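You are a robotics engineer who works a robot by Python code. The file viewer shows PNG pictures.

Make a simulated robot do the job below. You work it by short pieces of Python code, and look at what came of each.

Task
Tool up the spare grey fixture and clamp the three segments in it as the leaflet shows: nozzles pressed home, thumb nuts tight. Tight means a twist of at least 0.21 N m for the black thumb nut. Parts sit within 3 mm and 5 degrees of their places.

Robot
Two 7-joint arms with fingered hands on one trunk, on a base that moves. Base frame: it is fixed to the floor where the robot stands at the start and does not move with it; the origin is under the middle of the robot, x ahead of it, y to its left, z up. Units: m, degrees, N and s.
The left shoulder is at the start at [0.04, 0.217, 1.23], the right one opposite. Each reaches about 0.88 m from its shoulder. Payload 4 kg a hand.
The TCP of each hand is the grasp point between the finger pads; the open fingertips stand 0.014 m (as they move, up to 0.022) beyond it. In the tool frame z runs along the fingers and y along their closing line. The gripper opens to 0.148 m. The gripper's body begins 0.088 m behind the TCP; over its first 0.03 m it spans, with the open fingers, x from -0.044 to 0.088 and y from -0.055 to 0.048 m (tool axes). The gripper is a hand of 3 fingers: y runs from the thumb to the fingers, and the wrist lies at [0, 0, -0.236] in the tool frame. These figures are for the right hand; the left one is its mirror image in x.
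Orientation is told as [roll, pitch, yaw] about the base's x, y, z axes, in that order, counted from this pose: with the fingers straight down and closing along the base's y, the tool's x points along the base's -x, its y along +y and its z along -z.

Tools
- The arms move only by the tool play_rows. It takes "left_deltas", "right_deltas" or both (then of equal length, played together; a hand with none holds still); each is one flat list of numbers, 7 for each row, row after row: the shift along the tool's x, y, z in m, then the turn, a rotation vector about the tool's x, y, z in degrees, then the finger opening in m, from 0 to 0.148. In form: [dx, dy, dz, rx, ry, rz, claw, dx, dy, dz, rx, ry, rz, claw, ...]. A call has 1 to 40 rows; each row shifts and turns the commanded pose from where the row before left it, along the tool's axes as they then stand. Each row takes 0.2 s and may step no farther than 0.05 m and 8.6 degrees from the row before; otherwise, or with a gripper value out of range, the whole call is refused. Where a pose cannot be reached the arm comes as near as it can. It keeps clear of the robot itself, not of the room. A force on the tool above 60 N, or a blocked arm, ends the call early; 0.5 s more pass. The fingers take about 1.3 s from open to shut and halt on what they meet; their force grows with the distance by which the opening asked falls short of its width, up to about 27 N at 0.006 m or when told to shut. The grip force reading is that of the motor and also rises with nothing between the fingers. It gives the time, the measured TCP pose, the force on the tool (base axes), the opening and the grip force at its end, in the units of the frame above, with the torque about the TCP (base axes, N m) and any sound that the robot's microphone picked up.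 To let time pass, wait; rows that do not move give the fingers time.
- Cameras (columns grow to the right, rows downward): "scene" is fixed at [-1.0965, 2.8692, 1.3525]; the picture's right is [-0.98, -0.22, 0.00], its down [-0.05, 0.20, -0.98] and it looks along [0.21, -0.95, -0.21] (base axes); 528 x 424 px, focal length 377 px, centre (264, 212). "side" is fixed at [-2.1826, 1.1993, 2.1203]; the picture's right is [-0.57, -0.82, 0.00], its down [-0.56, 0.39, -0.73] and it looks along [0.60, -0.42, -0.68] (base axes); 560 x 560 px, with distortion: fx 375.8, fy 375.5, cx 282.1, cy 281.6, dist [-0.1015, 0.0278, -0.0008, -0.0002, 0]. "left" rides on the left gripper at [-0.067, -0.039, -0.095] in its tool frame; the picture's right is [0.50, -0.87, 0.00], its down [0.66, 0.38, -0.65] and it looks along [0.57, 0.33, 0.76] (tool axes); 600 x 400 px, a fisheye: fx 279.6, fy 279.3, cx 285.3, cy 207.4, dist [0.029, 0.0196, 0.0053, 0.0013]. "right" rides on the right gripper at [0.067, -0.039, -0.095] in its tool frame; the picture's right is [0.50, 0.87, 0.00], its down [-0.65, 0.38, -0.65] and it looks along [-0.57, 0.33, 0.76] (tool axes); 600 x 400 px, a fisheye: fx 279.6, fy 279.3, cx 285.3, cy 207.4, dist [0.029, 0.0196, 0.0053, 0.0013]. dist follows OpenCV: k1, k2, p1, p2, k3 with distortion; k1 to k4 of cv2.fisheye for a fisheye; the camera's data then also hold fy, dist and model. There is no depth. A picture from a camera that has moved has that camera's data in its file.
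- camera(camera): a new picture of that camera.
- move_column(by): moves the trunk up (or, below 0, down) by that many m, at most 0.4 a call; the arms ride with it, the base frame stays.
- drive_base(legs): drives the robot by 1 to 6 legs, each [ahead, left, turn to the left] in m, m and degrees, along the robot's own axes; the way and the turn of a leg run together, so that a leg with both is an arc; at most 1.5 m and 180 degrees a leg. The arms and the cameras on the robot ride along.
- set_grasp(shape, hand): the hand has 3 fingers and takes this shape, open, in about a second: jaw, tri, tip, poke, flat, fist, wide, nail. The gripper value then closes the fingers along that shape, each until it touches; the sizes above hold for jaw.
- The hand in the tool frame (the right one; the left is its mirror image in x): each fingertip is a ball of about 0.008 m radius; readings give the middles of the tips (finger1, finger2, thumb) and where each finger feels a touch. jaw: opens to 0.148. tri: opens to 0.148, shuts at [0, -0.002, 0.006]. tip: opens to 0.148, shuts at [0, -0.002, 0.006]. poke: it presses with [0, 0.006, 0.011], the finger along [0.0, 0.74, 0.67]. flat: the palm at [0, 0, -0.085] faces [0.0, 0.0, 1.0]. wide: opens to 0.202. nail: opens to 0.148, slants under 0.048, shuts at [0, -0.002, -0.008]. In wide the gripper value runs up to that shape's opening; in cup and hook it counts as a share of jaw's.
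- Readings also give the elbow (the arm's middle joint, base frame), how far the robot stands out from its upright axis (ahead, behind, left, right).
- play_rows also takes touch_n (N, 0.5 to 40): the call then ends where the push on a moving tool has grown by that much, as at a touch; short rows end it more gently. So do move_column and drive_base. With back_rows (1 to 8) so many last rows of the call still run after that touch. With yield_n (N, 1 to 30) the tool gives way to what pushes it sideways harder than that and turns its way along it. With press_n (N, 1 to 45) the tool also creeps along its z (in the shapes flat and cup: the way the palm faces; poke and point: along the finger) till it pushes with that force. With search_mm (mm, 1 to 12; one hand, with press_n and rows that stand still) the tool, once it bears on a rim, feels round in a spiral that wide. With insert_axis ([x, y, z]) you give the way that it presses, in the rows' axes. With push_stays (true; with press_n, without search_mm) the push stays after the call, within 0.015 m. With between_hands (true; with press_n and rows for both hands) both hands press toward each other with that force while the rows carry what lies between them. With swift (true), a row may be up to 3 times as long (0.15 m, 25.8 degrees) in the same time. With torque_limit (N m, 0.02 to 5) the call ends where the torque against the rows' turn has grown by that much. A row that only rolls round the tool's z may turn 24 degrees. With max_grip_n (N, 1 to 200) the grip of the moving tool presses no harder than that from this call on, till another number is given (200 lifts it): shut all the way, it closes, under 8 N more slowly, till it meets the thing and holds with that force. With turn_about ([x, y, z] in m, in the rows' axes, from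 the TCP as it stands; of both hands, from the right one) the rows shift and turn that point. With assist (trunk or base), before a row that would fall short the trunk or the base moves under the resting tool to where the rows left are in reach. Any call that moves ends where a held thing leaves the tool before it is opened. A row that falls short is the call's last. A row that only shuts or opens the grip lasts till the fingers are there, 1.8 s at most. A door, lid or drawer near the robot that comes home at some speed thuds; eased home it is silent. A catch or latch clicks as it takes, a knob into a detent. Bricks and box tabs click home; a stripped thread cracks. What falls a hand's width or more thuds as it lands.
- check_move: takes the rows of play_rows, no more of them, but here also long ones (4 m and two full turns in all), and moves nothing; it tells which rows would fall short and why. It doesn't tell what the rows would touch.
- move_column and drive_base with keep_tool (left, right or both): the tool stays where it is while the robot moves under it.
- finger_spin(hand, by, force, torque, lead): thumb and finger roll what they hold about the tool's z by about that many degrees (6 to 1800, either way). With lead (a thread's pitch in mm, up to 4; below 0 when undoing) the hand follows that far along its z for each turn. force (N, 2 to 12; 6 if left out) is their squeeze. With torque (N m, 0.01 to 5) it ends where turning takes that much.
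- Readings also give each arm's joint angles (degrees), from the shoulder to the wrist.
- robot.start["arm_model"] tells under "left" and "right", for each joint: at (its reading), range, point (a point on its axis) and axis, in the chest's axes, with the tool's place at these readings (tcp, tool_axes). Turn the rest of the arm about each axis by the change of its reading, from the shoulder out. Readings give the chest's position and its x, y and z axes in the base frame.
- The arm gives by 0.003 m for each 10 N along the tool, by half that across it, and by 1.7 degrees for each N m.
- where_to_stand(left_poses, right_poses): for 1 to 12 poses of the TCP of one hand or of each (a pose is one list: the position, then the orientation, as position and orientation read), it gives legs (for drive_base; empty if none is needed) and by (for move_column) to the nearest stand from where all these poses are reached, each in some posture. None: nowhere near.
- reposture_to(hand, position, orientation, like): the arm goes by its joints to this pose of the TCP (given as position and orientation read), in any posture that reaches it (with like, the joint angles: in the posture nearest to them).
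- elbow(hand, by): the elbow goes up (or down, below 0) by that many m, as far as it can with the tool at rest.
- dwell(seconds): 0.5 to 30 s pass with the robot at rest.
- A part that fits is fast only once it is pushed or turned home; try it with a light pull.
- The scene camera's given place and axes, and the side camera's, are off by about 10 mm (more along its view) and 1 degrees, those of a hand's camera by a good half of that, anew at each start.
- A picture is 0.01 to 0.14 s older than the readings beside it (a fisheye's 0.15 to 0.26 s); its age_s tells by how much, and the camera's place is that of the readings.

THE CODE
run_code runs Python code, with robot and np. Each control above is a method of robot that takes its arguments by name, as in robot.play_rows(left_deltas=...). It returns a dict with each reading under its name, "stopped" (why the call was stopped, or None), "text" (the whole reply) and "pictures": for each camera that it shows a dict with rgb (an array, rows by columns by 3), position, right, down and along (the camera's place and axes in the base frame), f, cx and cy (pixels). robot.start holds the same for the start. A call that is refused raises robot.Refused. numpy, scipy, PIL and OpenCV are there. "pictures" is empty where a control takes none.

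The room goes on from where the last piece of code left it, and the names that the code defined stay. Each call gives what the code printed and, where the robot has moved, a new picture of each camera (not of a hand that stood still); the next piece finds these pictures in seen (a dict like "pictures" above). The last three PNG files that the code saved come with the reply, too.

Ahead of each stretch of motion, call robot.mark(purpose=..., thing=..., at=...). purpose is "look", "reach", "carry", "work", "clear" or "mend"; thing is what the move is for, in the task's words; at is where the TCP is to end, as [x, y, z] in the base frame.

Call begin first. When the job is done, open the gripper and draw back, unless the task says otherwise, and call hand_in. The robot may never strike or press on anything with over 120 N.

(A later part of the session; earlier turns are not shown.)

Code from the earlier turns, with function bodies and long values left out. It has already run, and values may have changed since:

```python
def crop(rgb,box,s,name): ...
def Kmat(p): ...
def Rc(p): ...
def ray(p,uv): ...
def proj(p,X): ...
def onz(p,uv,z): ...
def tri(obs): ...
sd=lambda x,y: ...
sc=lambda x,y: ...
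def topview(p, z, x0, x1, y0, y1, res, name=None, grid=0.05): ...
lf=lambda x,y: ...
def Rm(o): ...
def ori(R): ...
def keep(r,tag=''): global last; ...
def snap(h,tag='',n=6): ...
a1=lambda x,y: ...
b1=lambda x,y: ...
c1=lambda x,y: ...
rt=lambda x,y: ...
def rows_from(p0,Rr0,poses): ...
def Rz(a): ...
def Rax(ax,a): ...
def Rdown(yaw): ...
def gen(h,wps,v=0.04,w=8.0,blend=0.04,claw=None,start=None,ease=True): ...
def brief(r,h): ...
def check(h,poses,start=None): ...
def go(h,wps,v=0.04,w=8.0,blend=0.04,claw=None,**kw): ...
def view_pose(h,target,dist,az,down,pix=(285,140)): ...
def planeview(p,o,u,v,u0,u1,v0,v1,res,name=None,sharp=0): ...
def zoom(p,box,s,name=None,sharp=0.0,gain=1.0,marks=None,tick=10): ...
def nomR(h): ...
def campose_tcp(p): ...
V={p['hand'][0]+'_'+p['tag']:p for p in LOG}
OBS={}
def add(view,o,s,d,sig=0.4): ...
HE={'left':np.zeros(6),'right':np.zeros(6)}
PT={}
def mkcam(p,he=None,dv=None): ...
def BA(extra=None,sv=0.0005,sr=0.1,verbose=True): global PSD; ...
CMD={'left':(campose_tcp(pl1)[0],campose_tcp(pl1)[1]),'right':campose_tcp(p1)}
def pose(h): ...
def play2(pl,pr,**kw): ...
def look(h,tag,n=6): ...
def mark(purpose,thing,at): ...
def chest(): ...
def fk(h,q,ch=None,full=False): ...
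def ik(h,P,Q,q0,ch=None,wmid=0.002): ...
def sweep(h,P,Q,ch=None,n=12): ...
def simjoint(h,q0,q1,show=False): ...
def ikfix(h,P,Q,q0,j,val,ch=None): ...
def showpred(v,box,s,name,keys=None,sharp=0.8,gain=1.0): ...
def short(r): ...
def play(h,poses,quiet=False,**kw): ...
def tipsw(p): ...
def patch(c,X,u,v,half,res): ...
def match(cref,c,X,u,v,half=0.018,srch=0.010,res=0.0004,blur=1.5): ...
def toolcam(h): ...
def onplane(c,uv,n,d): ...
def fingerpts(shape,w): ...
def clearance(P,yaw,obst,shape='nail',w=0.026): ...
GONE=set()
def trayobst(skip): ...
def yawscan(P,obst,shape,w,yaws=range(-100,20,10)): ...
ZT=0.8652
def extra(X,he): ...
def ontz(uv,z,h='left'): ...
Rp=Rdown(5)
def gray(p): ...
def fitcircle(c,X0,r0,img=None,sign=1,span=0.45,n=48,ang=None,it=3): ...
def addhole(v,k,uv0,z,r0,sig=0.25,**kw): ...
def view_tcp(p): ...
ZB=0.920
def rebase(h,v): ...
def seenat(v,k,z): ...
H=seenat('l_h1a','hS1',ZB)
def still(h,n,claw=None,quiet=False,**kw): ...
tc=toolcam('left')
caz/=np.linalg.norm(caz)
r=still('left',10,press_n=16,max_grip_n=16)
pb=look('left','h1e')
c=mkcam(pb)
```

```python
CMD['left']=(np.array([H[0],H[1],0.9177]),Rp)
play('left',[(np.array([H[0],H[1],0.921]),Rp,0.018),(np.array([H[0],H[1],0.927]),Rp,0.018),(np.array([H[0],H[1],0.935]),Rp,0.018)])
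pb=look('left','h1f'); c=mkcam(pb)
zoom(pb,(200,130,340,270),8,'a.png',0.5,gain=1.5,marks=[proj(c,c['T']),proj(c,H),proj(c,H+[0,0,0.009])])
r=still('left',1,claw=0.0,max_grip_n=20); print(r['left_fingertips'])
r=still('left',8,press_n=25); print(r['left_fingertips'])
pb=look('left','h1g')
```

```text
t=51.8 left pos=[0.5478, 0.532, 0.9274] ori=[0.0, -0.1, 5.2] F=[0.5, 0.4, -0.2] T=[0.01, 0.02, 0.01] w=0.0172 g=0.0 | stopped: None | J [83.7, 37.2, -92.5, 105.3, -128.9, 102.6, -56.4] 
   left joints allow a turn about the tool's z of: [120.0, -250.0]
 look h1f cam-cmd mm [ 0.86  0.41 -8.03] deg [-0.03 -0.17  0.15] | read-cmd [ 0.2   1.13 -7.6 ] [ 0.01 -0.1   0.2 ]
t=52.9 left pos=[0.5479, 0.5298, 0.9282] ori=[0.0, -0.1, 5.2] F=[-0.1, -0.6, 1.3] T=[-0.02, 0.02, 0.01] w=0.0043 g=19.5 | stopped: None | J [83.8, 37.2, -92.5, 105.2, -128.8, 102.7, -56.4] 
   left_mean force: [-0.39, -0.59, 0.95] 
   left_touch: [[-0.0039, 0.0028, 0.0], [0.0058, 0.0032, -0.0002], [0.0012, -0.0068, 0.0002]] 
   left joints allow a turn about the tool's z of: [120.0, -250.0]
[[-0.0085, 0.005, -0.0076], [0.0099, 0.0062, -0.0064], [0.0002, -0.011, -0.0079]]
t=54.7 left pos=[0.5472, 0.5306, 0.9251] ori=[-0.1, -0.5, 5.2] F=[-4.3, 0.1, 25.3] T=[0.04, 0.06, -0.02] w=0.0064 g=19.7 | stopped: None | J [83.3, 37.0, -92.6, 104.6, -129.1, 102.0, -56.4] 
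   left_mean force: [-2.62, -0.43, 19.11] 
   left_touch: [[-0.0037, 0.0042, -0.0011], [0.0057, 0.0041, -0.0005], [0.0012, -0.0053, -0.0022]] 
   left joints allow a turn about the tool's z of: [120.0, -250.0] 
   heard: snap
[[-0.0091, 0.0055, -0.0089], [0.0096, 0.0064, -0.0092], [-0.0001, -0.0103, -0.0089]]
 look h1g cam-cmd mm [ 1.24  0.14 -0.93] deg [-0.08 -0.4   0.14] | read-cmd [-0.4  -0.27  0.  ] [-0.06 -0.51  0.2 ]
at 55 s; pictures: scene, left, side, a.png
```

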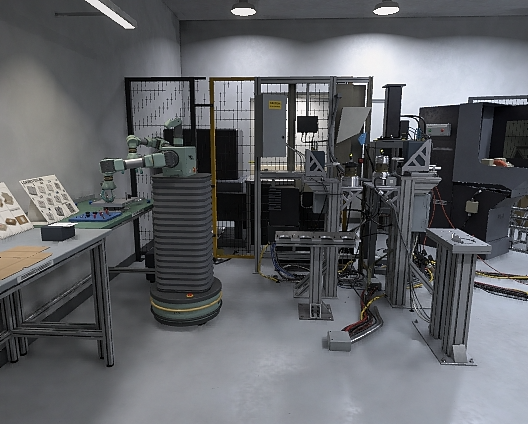

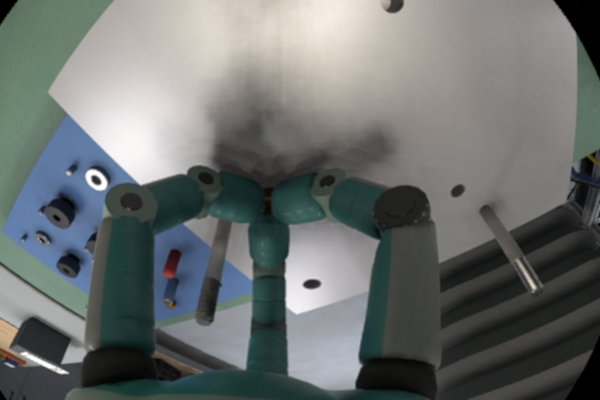

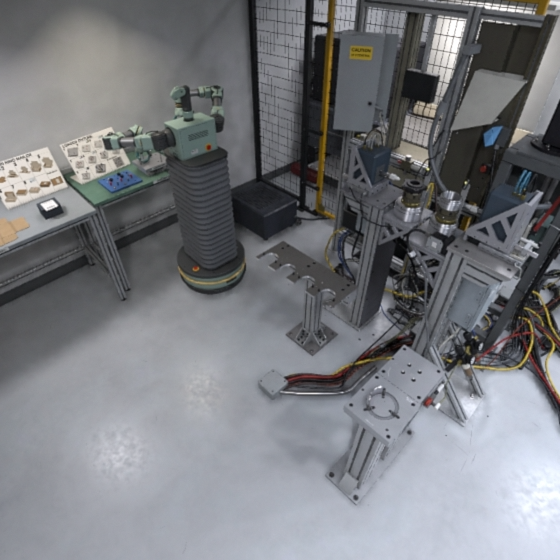

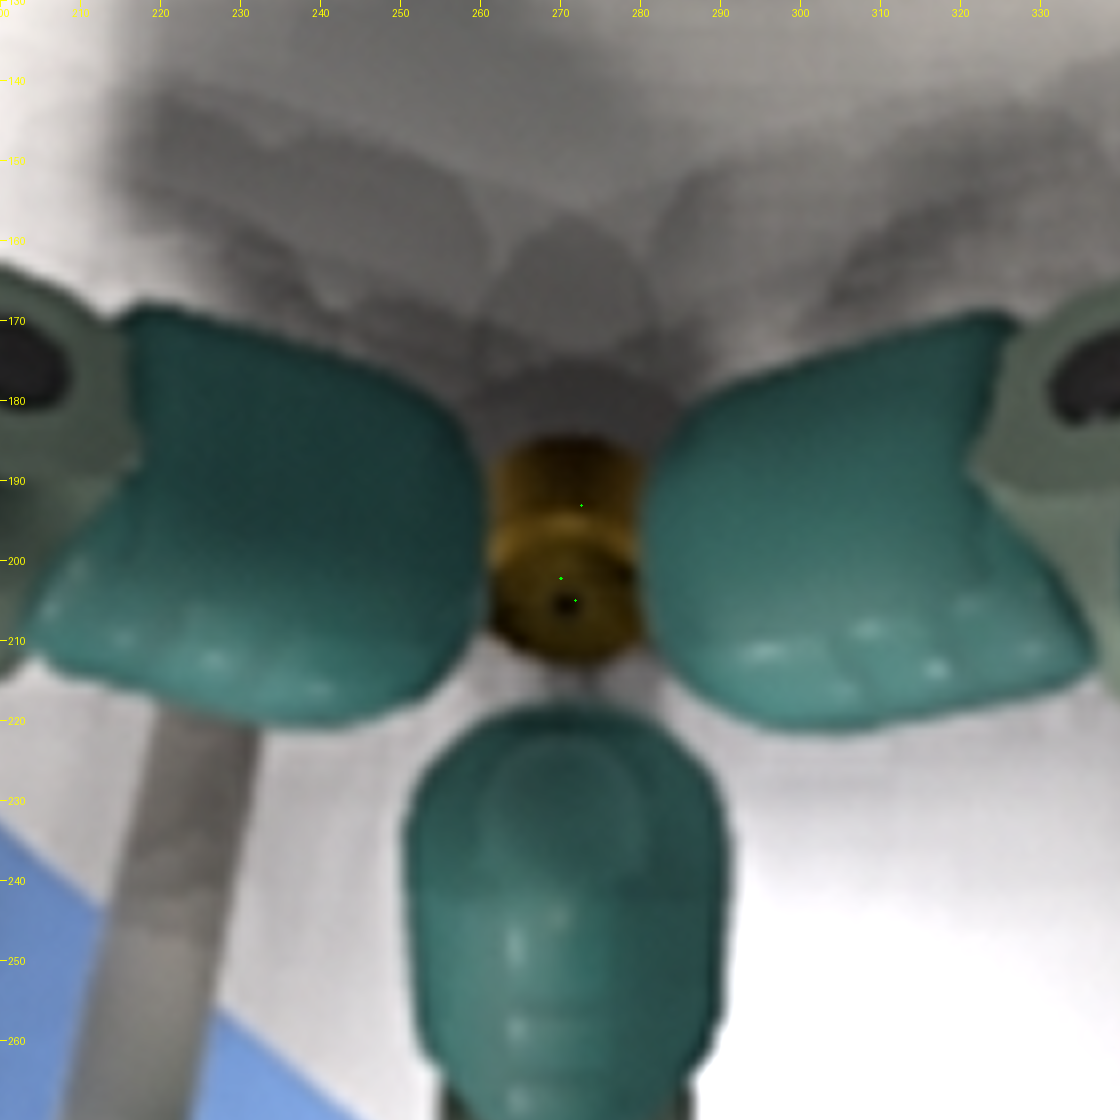

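```python
def resync(h,p,axes='z'):
    p['cmd']=None; p.pop('fused',None); T,_=view_tcp(p); P=CMD[h][0].copy()
    if axes=='z': P[2]=T[2]
    else: P=T.copy()
    CMD[h]=(P,CMD[h][1])
CMD['left']=(np.array([H[0],H[1],0.9251-0.010]),Rp)
b=PT['br2']; Rg=Rdown(0)
mark('reach','brass button',(b[0],b[1],0.868))
ps=[(np.array([H[0],H[1],0.926]),Rp,0.022)]
ps+=gen('left',[((H[0],H[1],1.005),Rp,0.022),((0.45,0.68,1.005),Rg),((b[0],b[1],0.95),Rg),((b[0],b[1],0.905),Rg)],v=0.04,blend=[0.02,0.06,0.03],start=ps[0][:2],claw=0.022)
r=play('left',ps)
pb=look('left','b2a'); resync('left',pb)
showpred('l_b2a',(0,0,600,400),2.5,'a.png')
```

```text
t=58.4 left pos=[0.4151, 0.7353, 0.9035] ori=[-0.1, -0.1, 0.1] F=[0.0, -0.4, 0.3] T=[0.0, -0.02, 0.02] w=0.0216 g=0.1 | stopped: None | J [83.0, 74.3, -98.9, 119.2, -127.0, 92.1, -79.3] 
   left joints allow a turn about the tool's z of: [100.0, -260.0]
 look b2a cam-cmd mm [ 0.92  0.77 -2.22] deg [-0.07  0.03  0.03] | read-cmd [ 0.79  1.22 -1.5 ] [-0.1 -0.1  0.1]
at 58 s; pictures: scene, left, side, a.png
```

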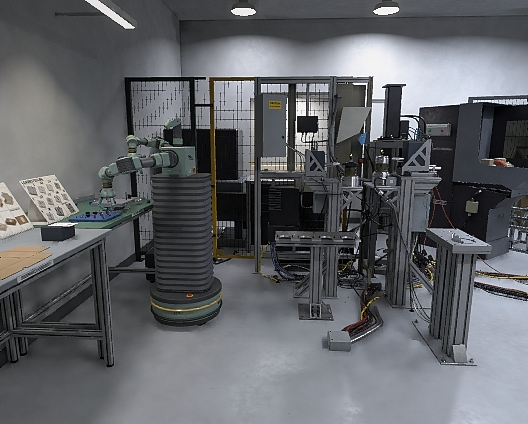

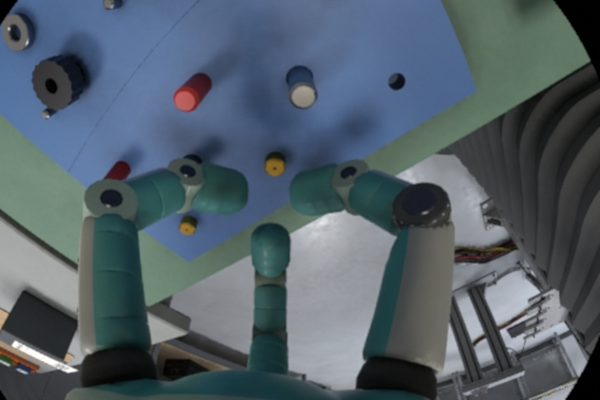

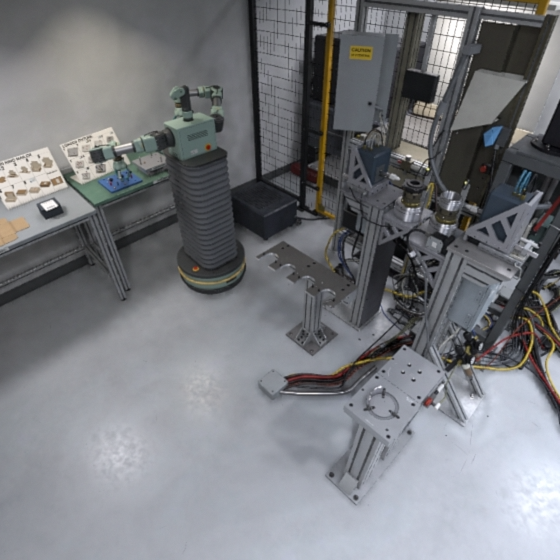

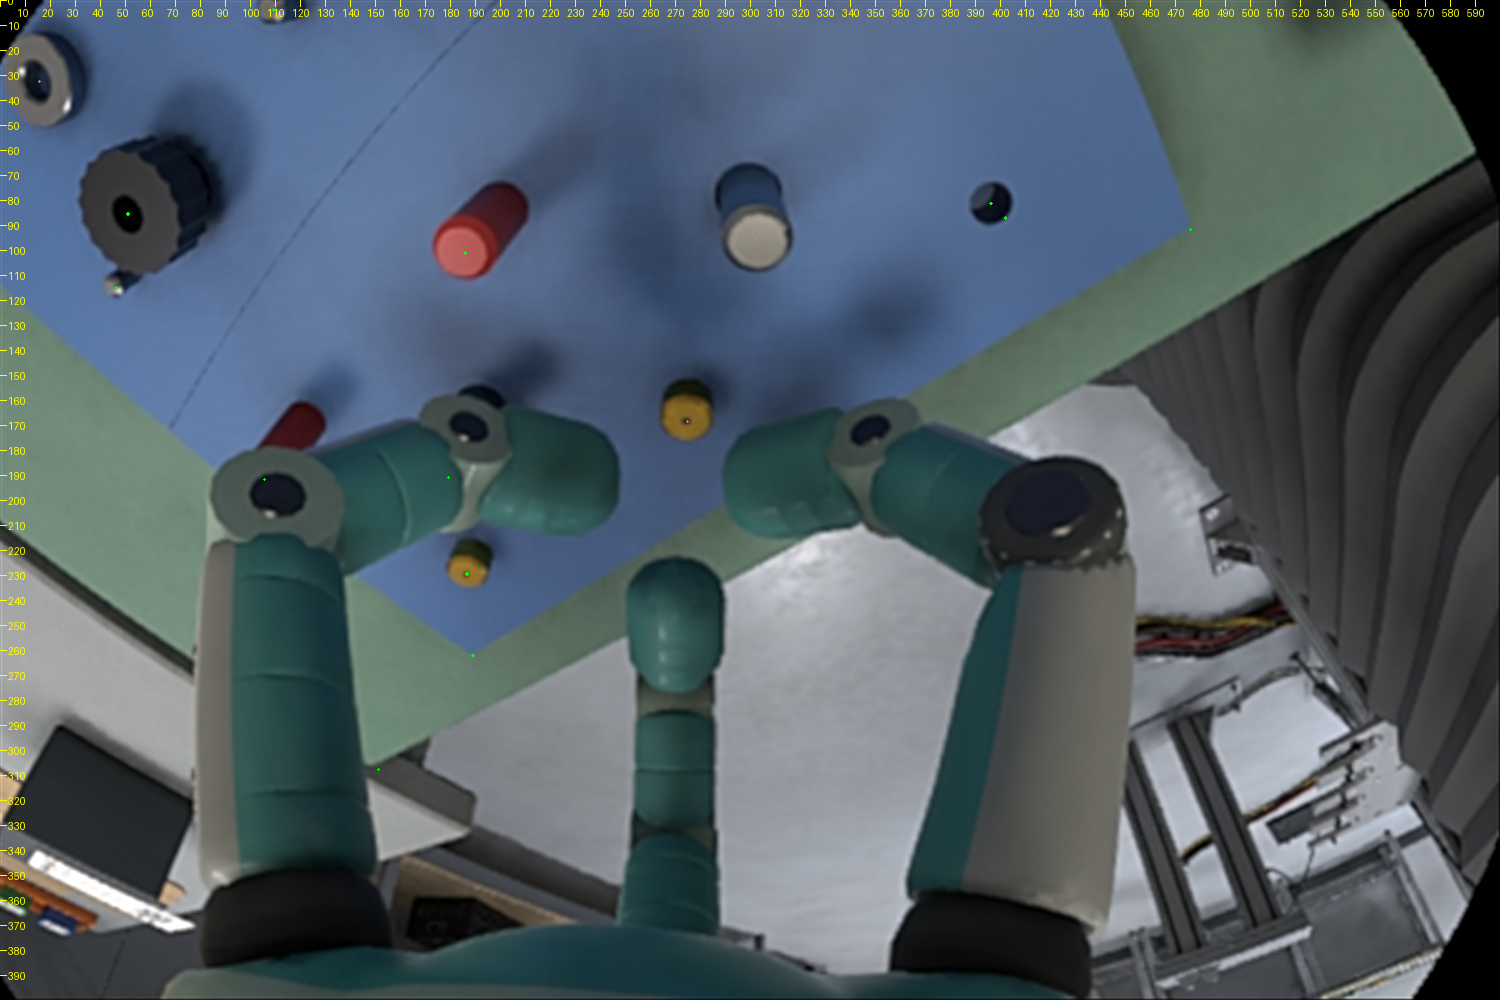

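```python
add('l_b2a',(0,0),2.5,dict(br2=(687,421),br3=(467,573),rd2=(462,253),nu3=(127,214),pg6=(114,286),tNR=(1191,232),tNL=(471,654),wa3=(36,81)),0.5)
addhole('l_b2a','th1',(396.4,81),ZT,0.0045); OBS[('l_b1f','th1')]=(np.array([275.3,159.38]),0.25)
OBS[('l_b2a','dw1b')]=(np.array([757/2.5,240/2.5]),0.4)
BA(extra,sv=0.0006,verbose=False)
c=rebase('left','l_b2a'); b=seenat('l_b2a','br2',0.8738); print(b,PT['br2'],c['T'])
ps=gen('left',[((b[0],b[1],0.868),Rg)],v=0.012)
r=play('left',ps)
r=still('left',1,claw=0.0,max_grip_n=12); print(r['left_fingertips'])
r=still('left',2)
```

```text
l_b2a th1 [396.27  81.14] d=9.1 mm e=0.03 moved 0.2 px
[0.4143 0.734  0.8738] [0.4143 0.7341 0.8738] [0.4149 0.735  0.9031]
t=59.7 left pos=[0.4148, 0.7341, 0.8673] ori=[-0.1, -0.1, 0.1] F=[0.2, 0.1, -0.3] T=[-0.04, 0.0, 0.0] w=0.0216 g=0.0 | stopped: None | J [78.0, 72.8, -99.8, 117.2, -128.6, 86.4, -76.3] 
   left joints allow a turn about the tool's z of: [100.0, -260.0]
t=60.9 left pos=[0.4148, 0.7343, 0.8672] ori=[-0.1, -0.1, 0.1] F=[0.0, -0.6, -0.1] T=[0.03, 0.0, -0.01] w=0.0073 g=8.1 | stopped: None | J [78.0, 72.8, -99.8, 117.2, -128.6, 86.4, -76.3] 
   left_mean force: [-0.09, 0.0, 0.14] 
   left_touch: [[-0.0058, 0.0042, -0.006], [0.0049, 0.0037, -0.0057], [-0.0003, -0.0058, -0.0074]] 
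   left joints allow a turn about the tool's z of: [100.0, -260.0]
[[-0.0095, 0.0065, -0.0095], [0.0104, 0.0059, -0.0084], [0.0001, -0.0105, -0.0083]]
t=61.4 left pos=[0.4148, 0.7341, 0.8675] ori=[-0.1, -0.1, 0.1] F=[-0.8, -0.1, 0.0] T=[-0.01, -0.03, 0.01] w=0.0072 g=8.1 | stopped: None | J [78.0, 72.8, -99.8, 117.3, -128.6, 86.5, -76.3] 
   left_mean force: [-0.08, 0.03, -0.16] 
   left_touch: [[-0.0053, 0.0035, -0.0066], [0.0055, 0.0031, -0.006], [-0.0003, -0.0052, -0.0066]] 
   left joints allow a turn about the tool's z of: [100.0, -260.0]
at 61 s; pictures: scene, left, side
```

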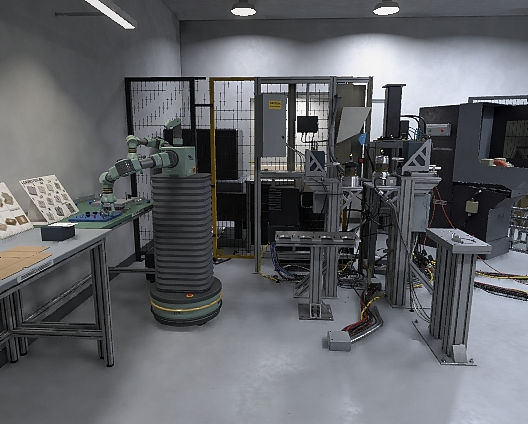

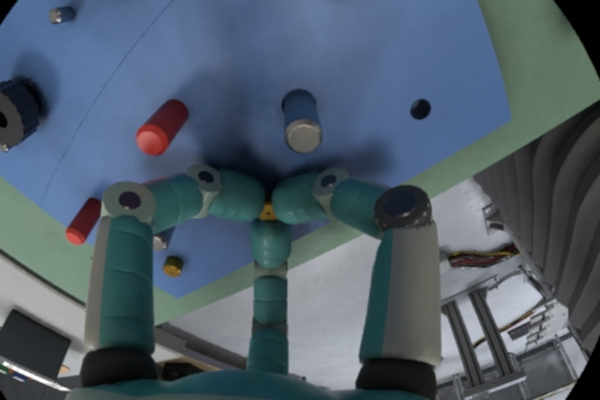

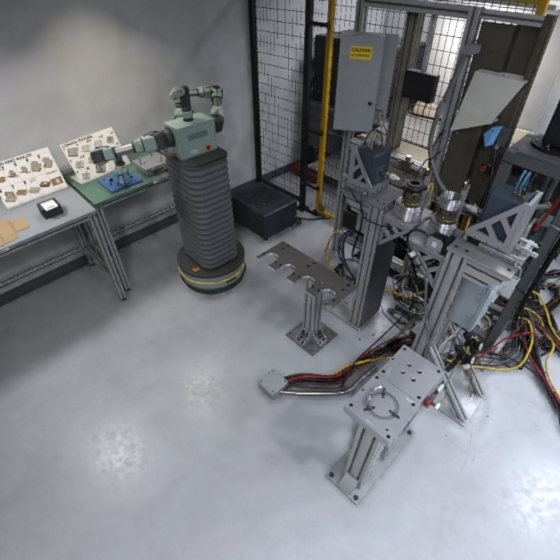

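```python
GONE.add('br2')
H=PT['hS2'].copy(); Rp=Rdown(-5); P=CMD['left'][0]
mark('carry','brass button',(H[0],H[1],0.921))
ps=[(P+[0,0,dz],Rg,0.0) for dz in(0.004,0.011,0.022)]
ps+=gen('left',[((P[0],P[1],0.94),Rg),((0.47,0.65,1.008),Rg),((H[0],H[1],1.008),Rp),((H[0],H[1],0.955),Rp)],v=0.04,blend=[0.03,0.05,0.018],start=ps[-1][:2])
r=play('left',ps)
pb=look('left','h2a')
showpred('l_h2a',(0,0,600,400),2.5,'a.png')
zoom(pb,(200,130,340,270),8,'b.png',0.5,gain=1.3)
```

```text
t=66.0 left pos=[0.6104, 0.4518, 0.9547] ori=[0.2, -0.2, -4.8] F=[0.0, 0.0, 0.3] T=[0.01, -0.01, 0.01] w=0.0071 g=7.9 | stopped: None | J [88.0, 21.6, -93.1, 88.4, -124.7, 103.9, -68.4] 
   left_touch: [[-0.0047, 0.003, -0.0061], [0.0053, 0.0036, -0.0058], [0.0004, -0.0051, -0.0073]] 
   left joints allow a turn about the tool's z of: [110.0, -260.0]
 look h2a cam-cmd mm [ 0.33 -0.97 -1.03] deg [0.06 0.02 0.19] | read-cmd [ 0.16 -1.14 -0.3 ] [ 0.18 -0.22  0.2 ]
at 66 s; pictures: scene, left, side, a.png, b.png
```

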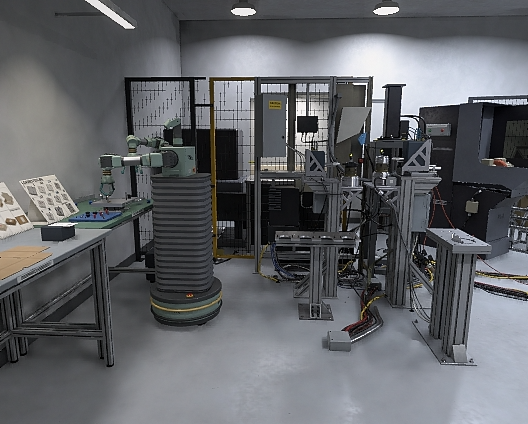

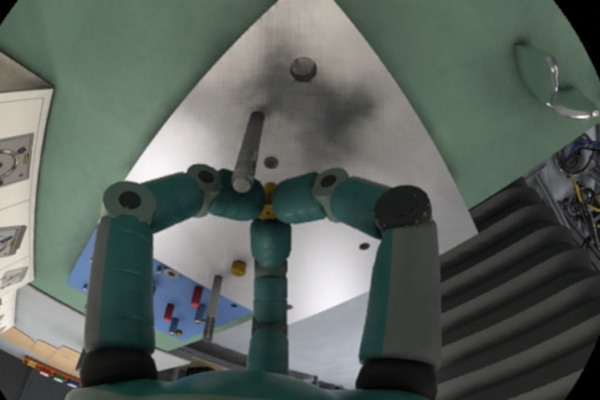

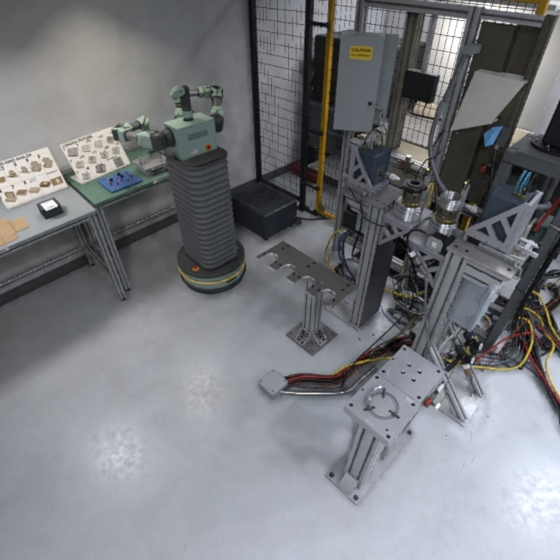

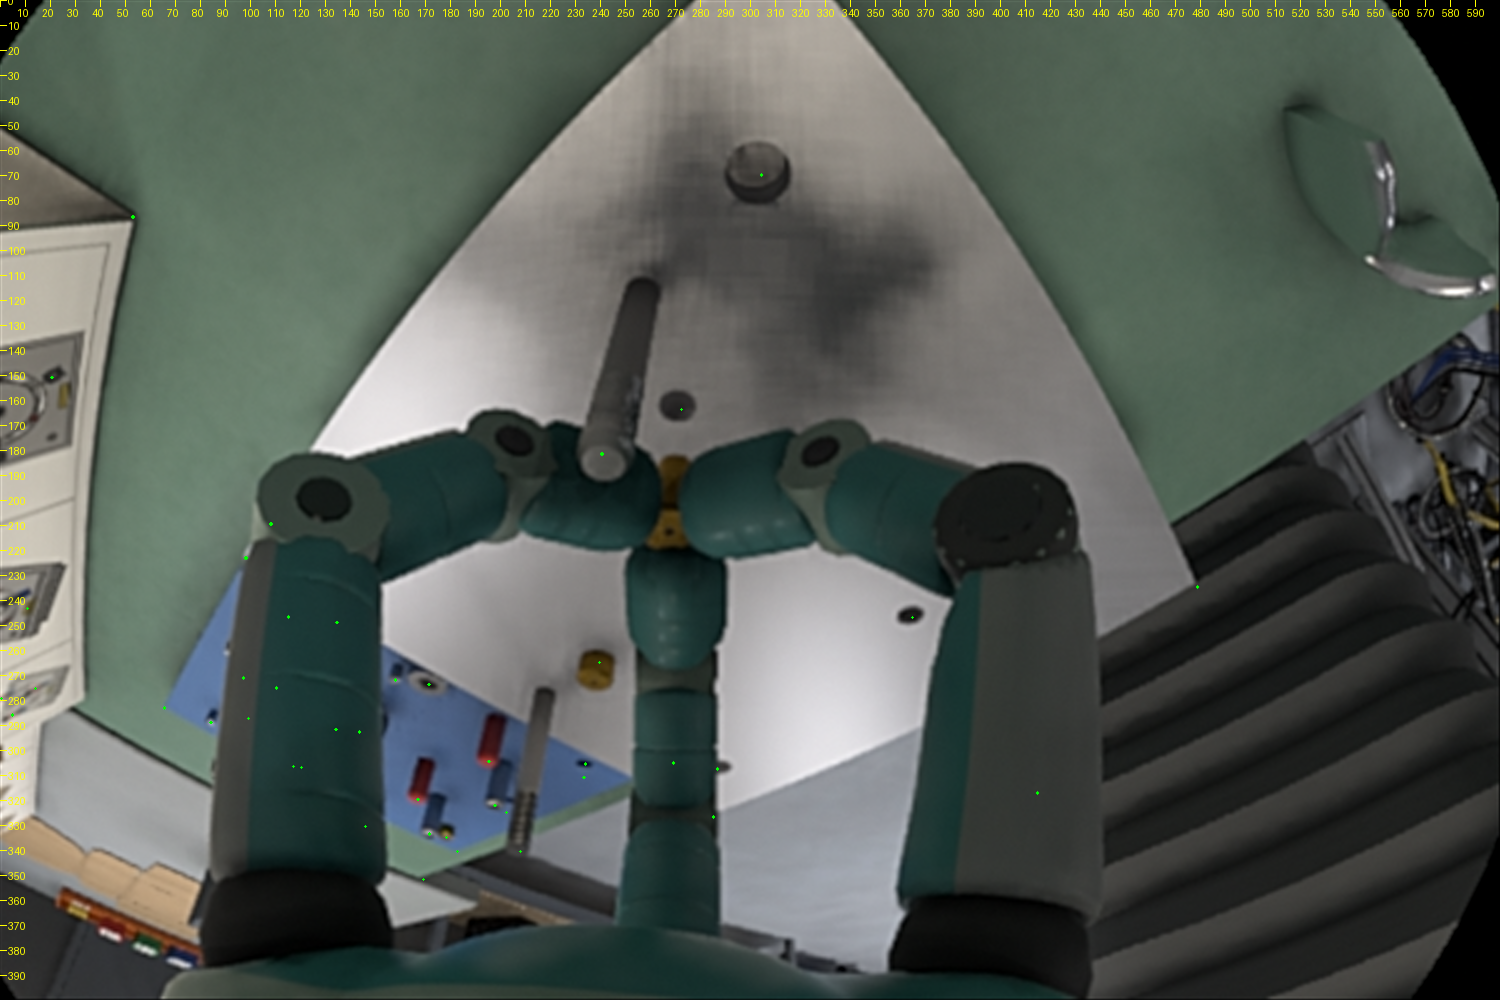

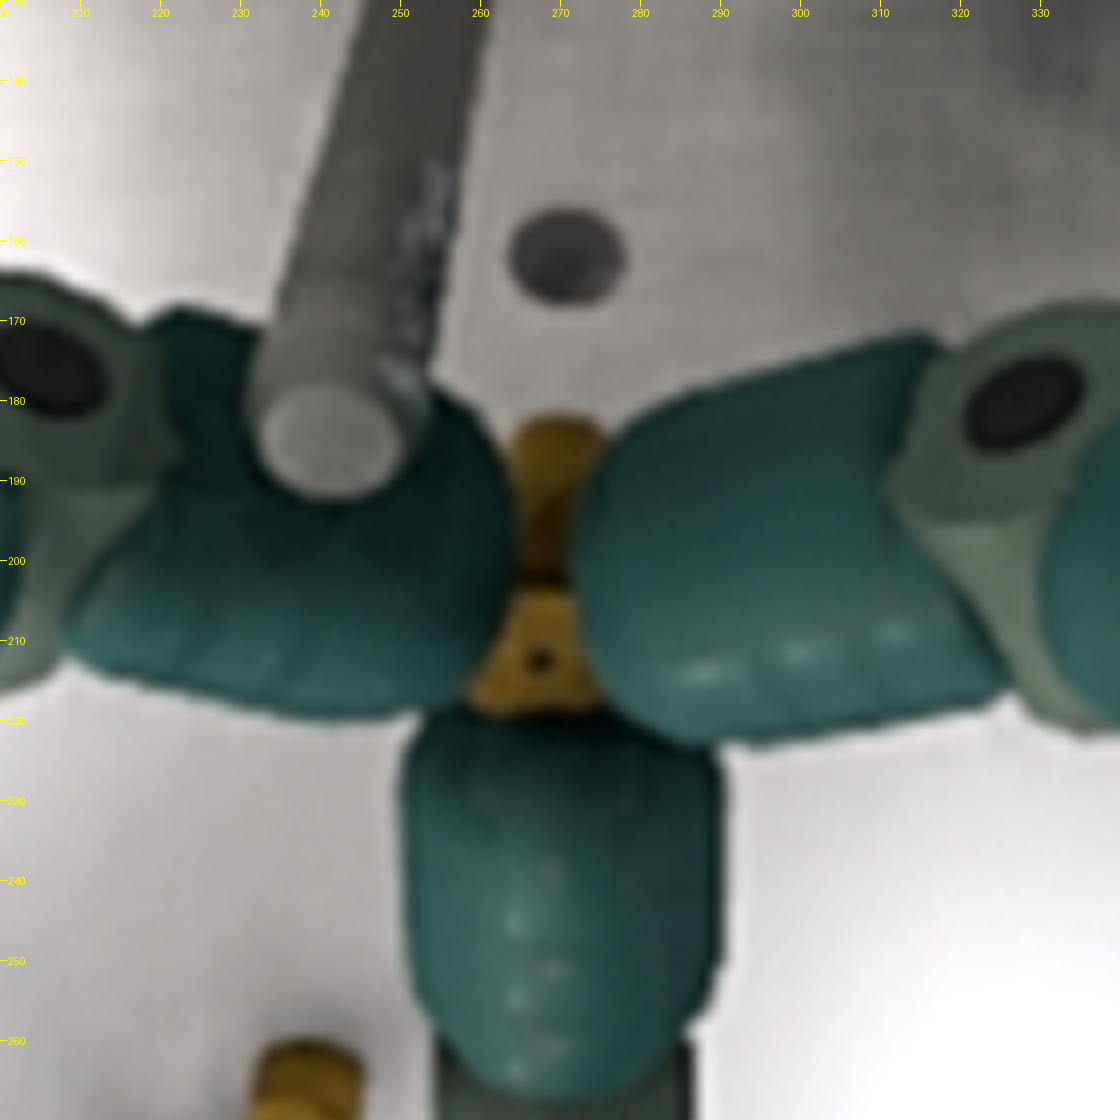

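```python
addhole('l_h2a','hS2',(270.9,162.1),ZB,.0042); addhole('l_h2a','hB2',(303,69),ZB,.0061,span=0.25); addhole('l_h2a','hS3',(364,246.3),ZB,.0042)
add('l_h2a',(200,130),8,dict(st2=(329,442)),0.4); add('l_h2a',(0,0),2.5,dict(pNR=(1196,586),tFL=(164,707),st1=(518,849),rd1=(488,761),rd3=(417,798),wa1=(428,683)),0.6)
BA(extra,sv=0.0006,verbose=False)
c=rebase('left','l_h2a'); H=seenat('l_h2a','hS2',ZB); print(H,PT['hS2'],c['T'],HE['left'])
off=Rp@np.array([-0.00033,0.00056,0]); T=H-off
mark('work','brass button',(T[0],T[1],0.921))
go('left',[((T[0],T[1],0.935),Rp)],v=0.012,quiet=True)
r=go('left',[((T[0],T[1],0.922),Rp)],v=0.002,touch_n=3)
pb=look('left','h2b'); c=mkcam(pb)
zoom(pb,(200,130,340,270),8,'a.png',0.5,gain=1.5,marks=[proj(c,c['T']),proj(c,H)])
```

```text
l_h2a hS2 [270.8  162.25] d=8.3 mm e=0.05 moved 0.2 px
l_h2a hB2 [303.03  69.2 ] d=12.6 mm e=0.06 moved 0.2 px
l_h2a hS3 [363.98 245.96] d=7.7 mm e=0.06 moved 0.3 px
[0.6111 0.4528 0.92  ] [0.6107 0.4531 0.9194] [0.6099 0.4519 0.9551] [-0.0035 -0.0094 -0.0054 -0.0093  0.0037 -0.0125]
t=68.9 left pos=[0.6123, 0.4528, 0.9288] ori=[0.2, -0.1, -4.8] F=[-0.9, -1.1, 0.1] T=[-0.04, 0.03, -0.03] w=0.0066 g=10.6 | stopped: stopped in row 7 (left hand): the force on the tool changed by as much as was asked; the commanded pose now lies on the row's line, as far along as the tool got | J [85.5, 21.4, -94.0, 87.2, -125.7, 101.4, -68.0] 
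   left_touch: [[-0.0049, 0.0034, -0.005], [0.0052, 0.0026, -0.005], [-0.0003, -0.0057, -0.0054]] 
   left joints allow a turn about the tool's z of: [110.0, -260.0] 
   stopped in row 7 (left hand): the force on the tool changed by as much as was asked; the commanded pose now lies on the row's line, as far along as the tool got
 look h2b cam-cmd mm [-0.25 -0.26 -0.52] deg [0.   0.14 0.13] | read-cmd [0. 0. 0.] [0. 0. 0.]
at 69 s; pictures: scene, left, side, a.png
```

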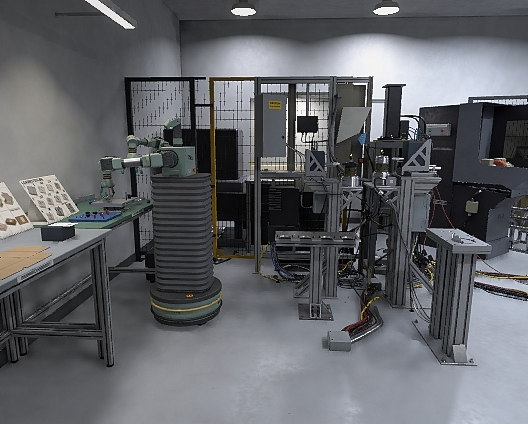

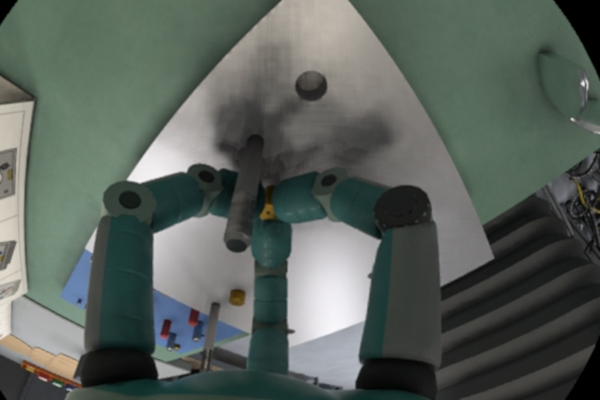

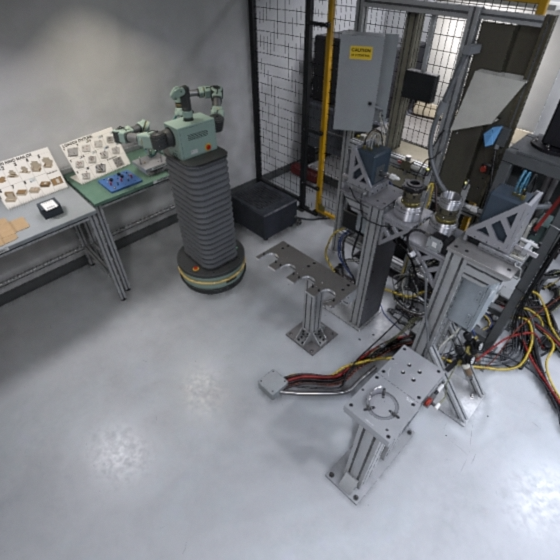

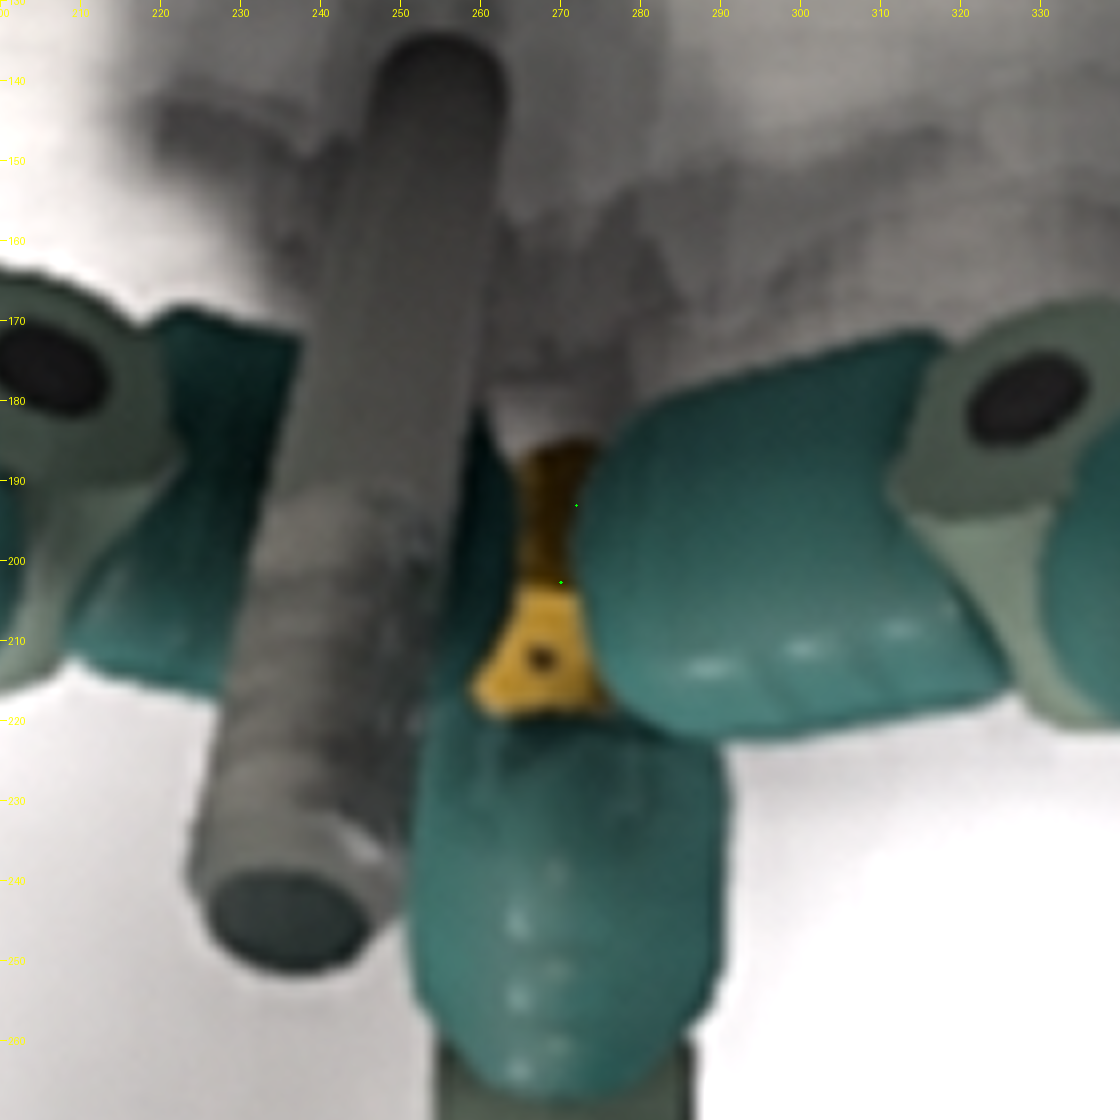

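```python
CMD['left']=(np.array([T[0],T[1],0.9285]),Rp)
T=T+Rp@np.array([0.5,-0.866,0])*0.0009
play('left',[(np.array([T[0],T[1],0.928]),Rp,0.0)],quiet=True,max_grip_n=22)
r=still('left',12,press_n=24); print(r['left_fingertips'])
pb=look('left','h2c'); c=mkcam(pb)
zoom(pb,(200,130,340,270),8,'a.png',0.5,gain=1.5,marks=[proj(c,c['T']),proj(c,H),proj(c,H+[0,0,0.009])])
```

```text
t=72.3 left pos=[0.6109, 0.4524, 0.9195] ori=[0.0, -0.5, -4.9] F=[-4.0, 2.2, 23.6] T=[0.06, 0.0, -0.01] w=0.0077 g=22.6 | stopped: None | J [84.4, 21.1, -94.2, 86.5, -126.2, 100.1, -67.6] 
   left_mean force: [-2.08, 2.0, 17.3] 
   left_touch: [[-0.0051, 0.0047, -0.0025], [0.0055, 0.0032, -0.0034], [-0.0004, -0.0062, -0.0038]] 
   left joints allow a turn about the tool's z of: [110.0, -260.0] 
   heard: snap
[[-0.0103, 0.0051, -0.0105], [0.0102, 0.0061, -0.0088], [-0.0001, -0.0101, -0.0091]]
 look h2c cam-cmd mm [1.28 0.64 1.52] deg [-0.01 -0.43  0.28] | read-cmd [0.72 0.86 0.  ] [-0.04 -0.5   0.1 ]
at 72 s; pictures: scene, left, side, a.png
```

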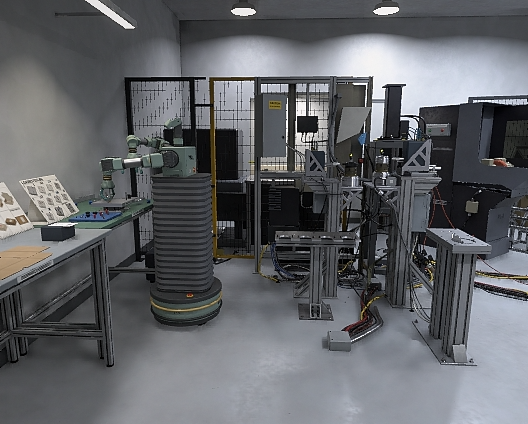

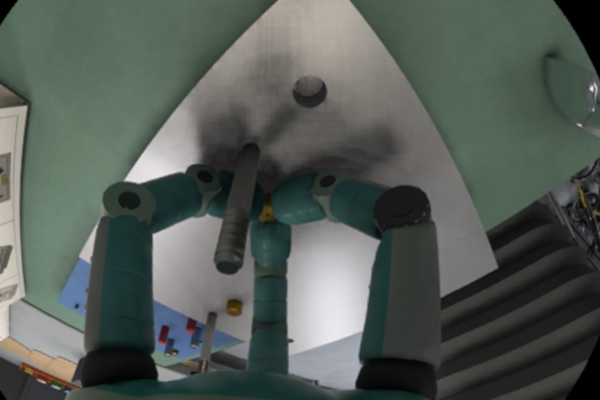

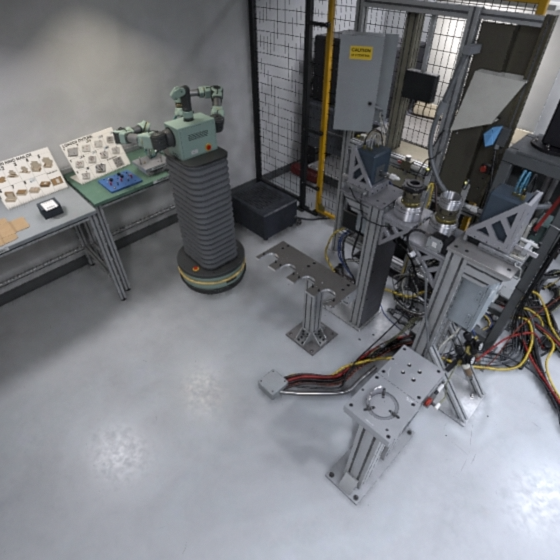

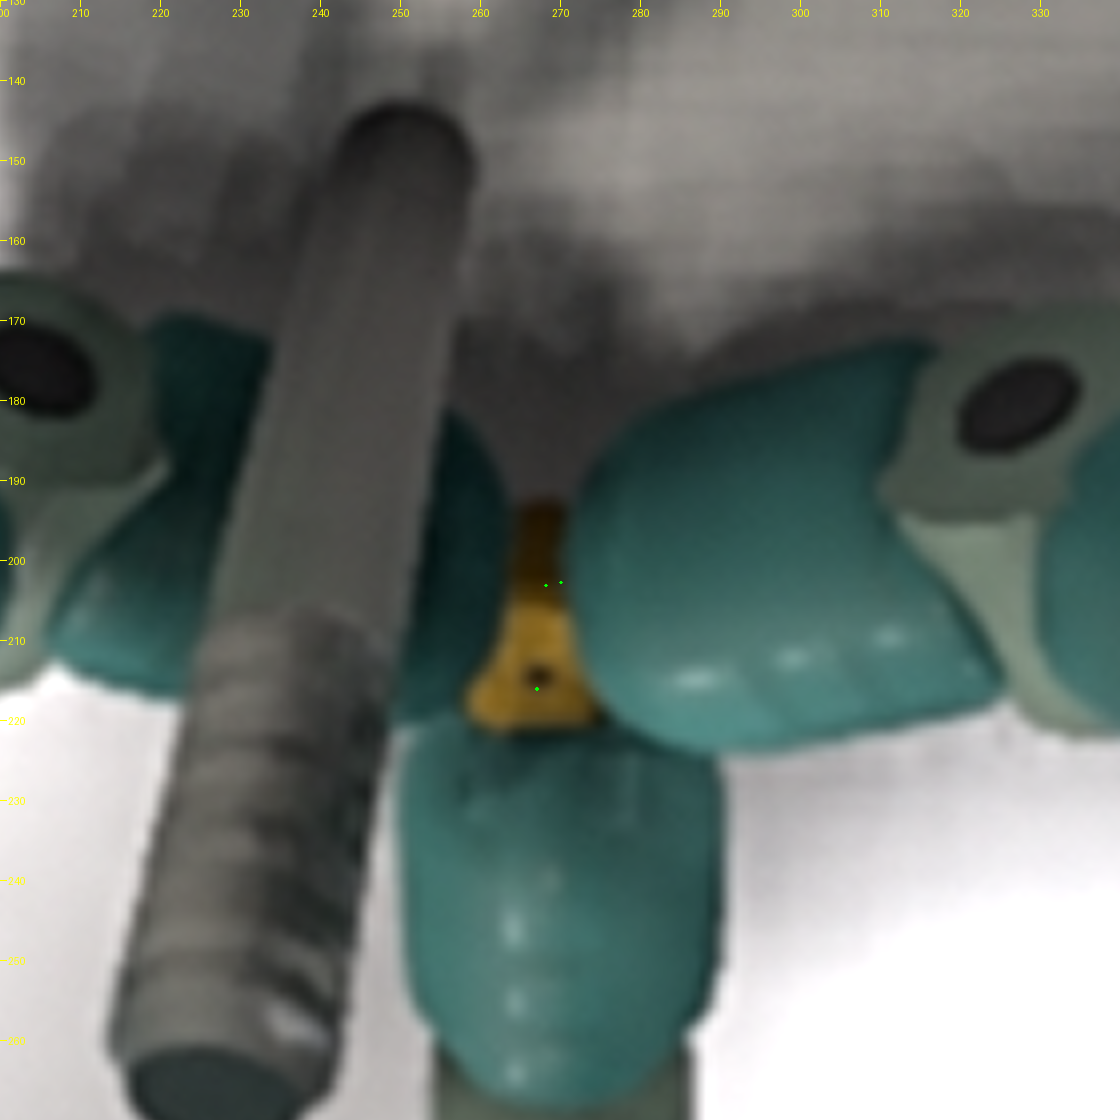

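```python
CMD['left']=(np.array([T[0],T[1],0.920-0.0115]),Rp)
b=PT['br3']; Rg=Rdown(8)
mark('clear','brass button',(T[0],T[1],0.93))
play('left',[(np.array([T[0],T[1],0.9205]),Rp,0.022),(np.array([T[0],T[1],0.922]),Rp,0.022)],quiet=True)
mark('reach','brass button',(b[0],b[1],0.868))
r=go('left',[((T[0],T[1],1.005),Rp,0.022),((0.47,0.69,1.005),Rg),((b[0],b[1],0.95),Rg),((b[0],b[1],0.903),Rg)],v=0.04,blend=[0.02,0.06,0.03],claw=0.022)
pb=look('left','b3a'); resync('left',pb)
showpred('l_b3a',(100,0,500,280),3.5,'a.png')
```

```text
t=77.6 left pos=[0.4022, 0.8131, 0.9012] ori=[0.1, 0.0, 8.2] F=[0.2, 0.9, 0.0] T=[0.02, -0.01, -0.02] w=0.0220 g=0.0 | stopped: None | J [83.6, 80.9, -99.6, 110.1, -123.3, 89.8, -86.0] 
   left joints allow a turn about the tool's z of: [80.0, -260.0]
 look b3a cam-cmd mm [ 0.8   0.06 -2.44] deg [0.06 0.02 0.33] | read-cmd [ 0.38  0.18 -1.8 ] [0.1  0.01 0.2 ]
at 78 s; pictures: scene, left, side, a.png
```

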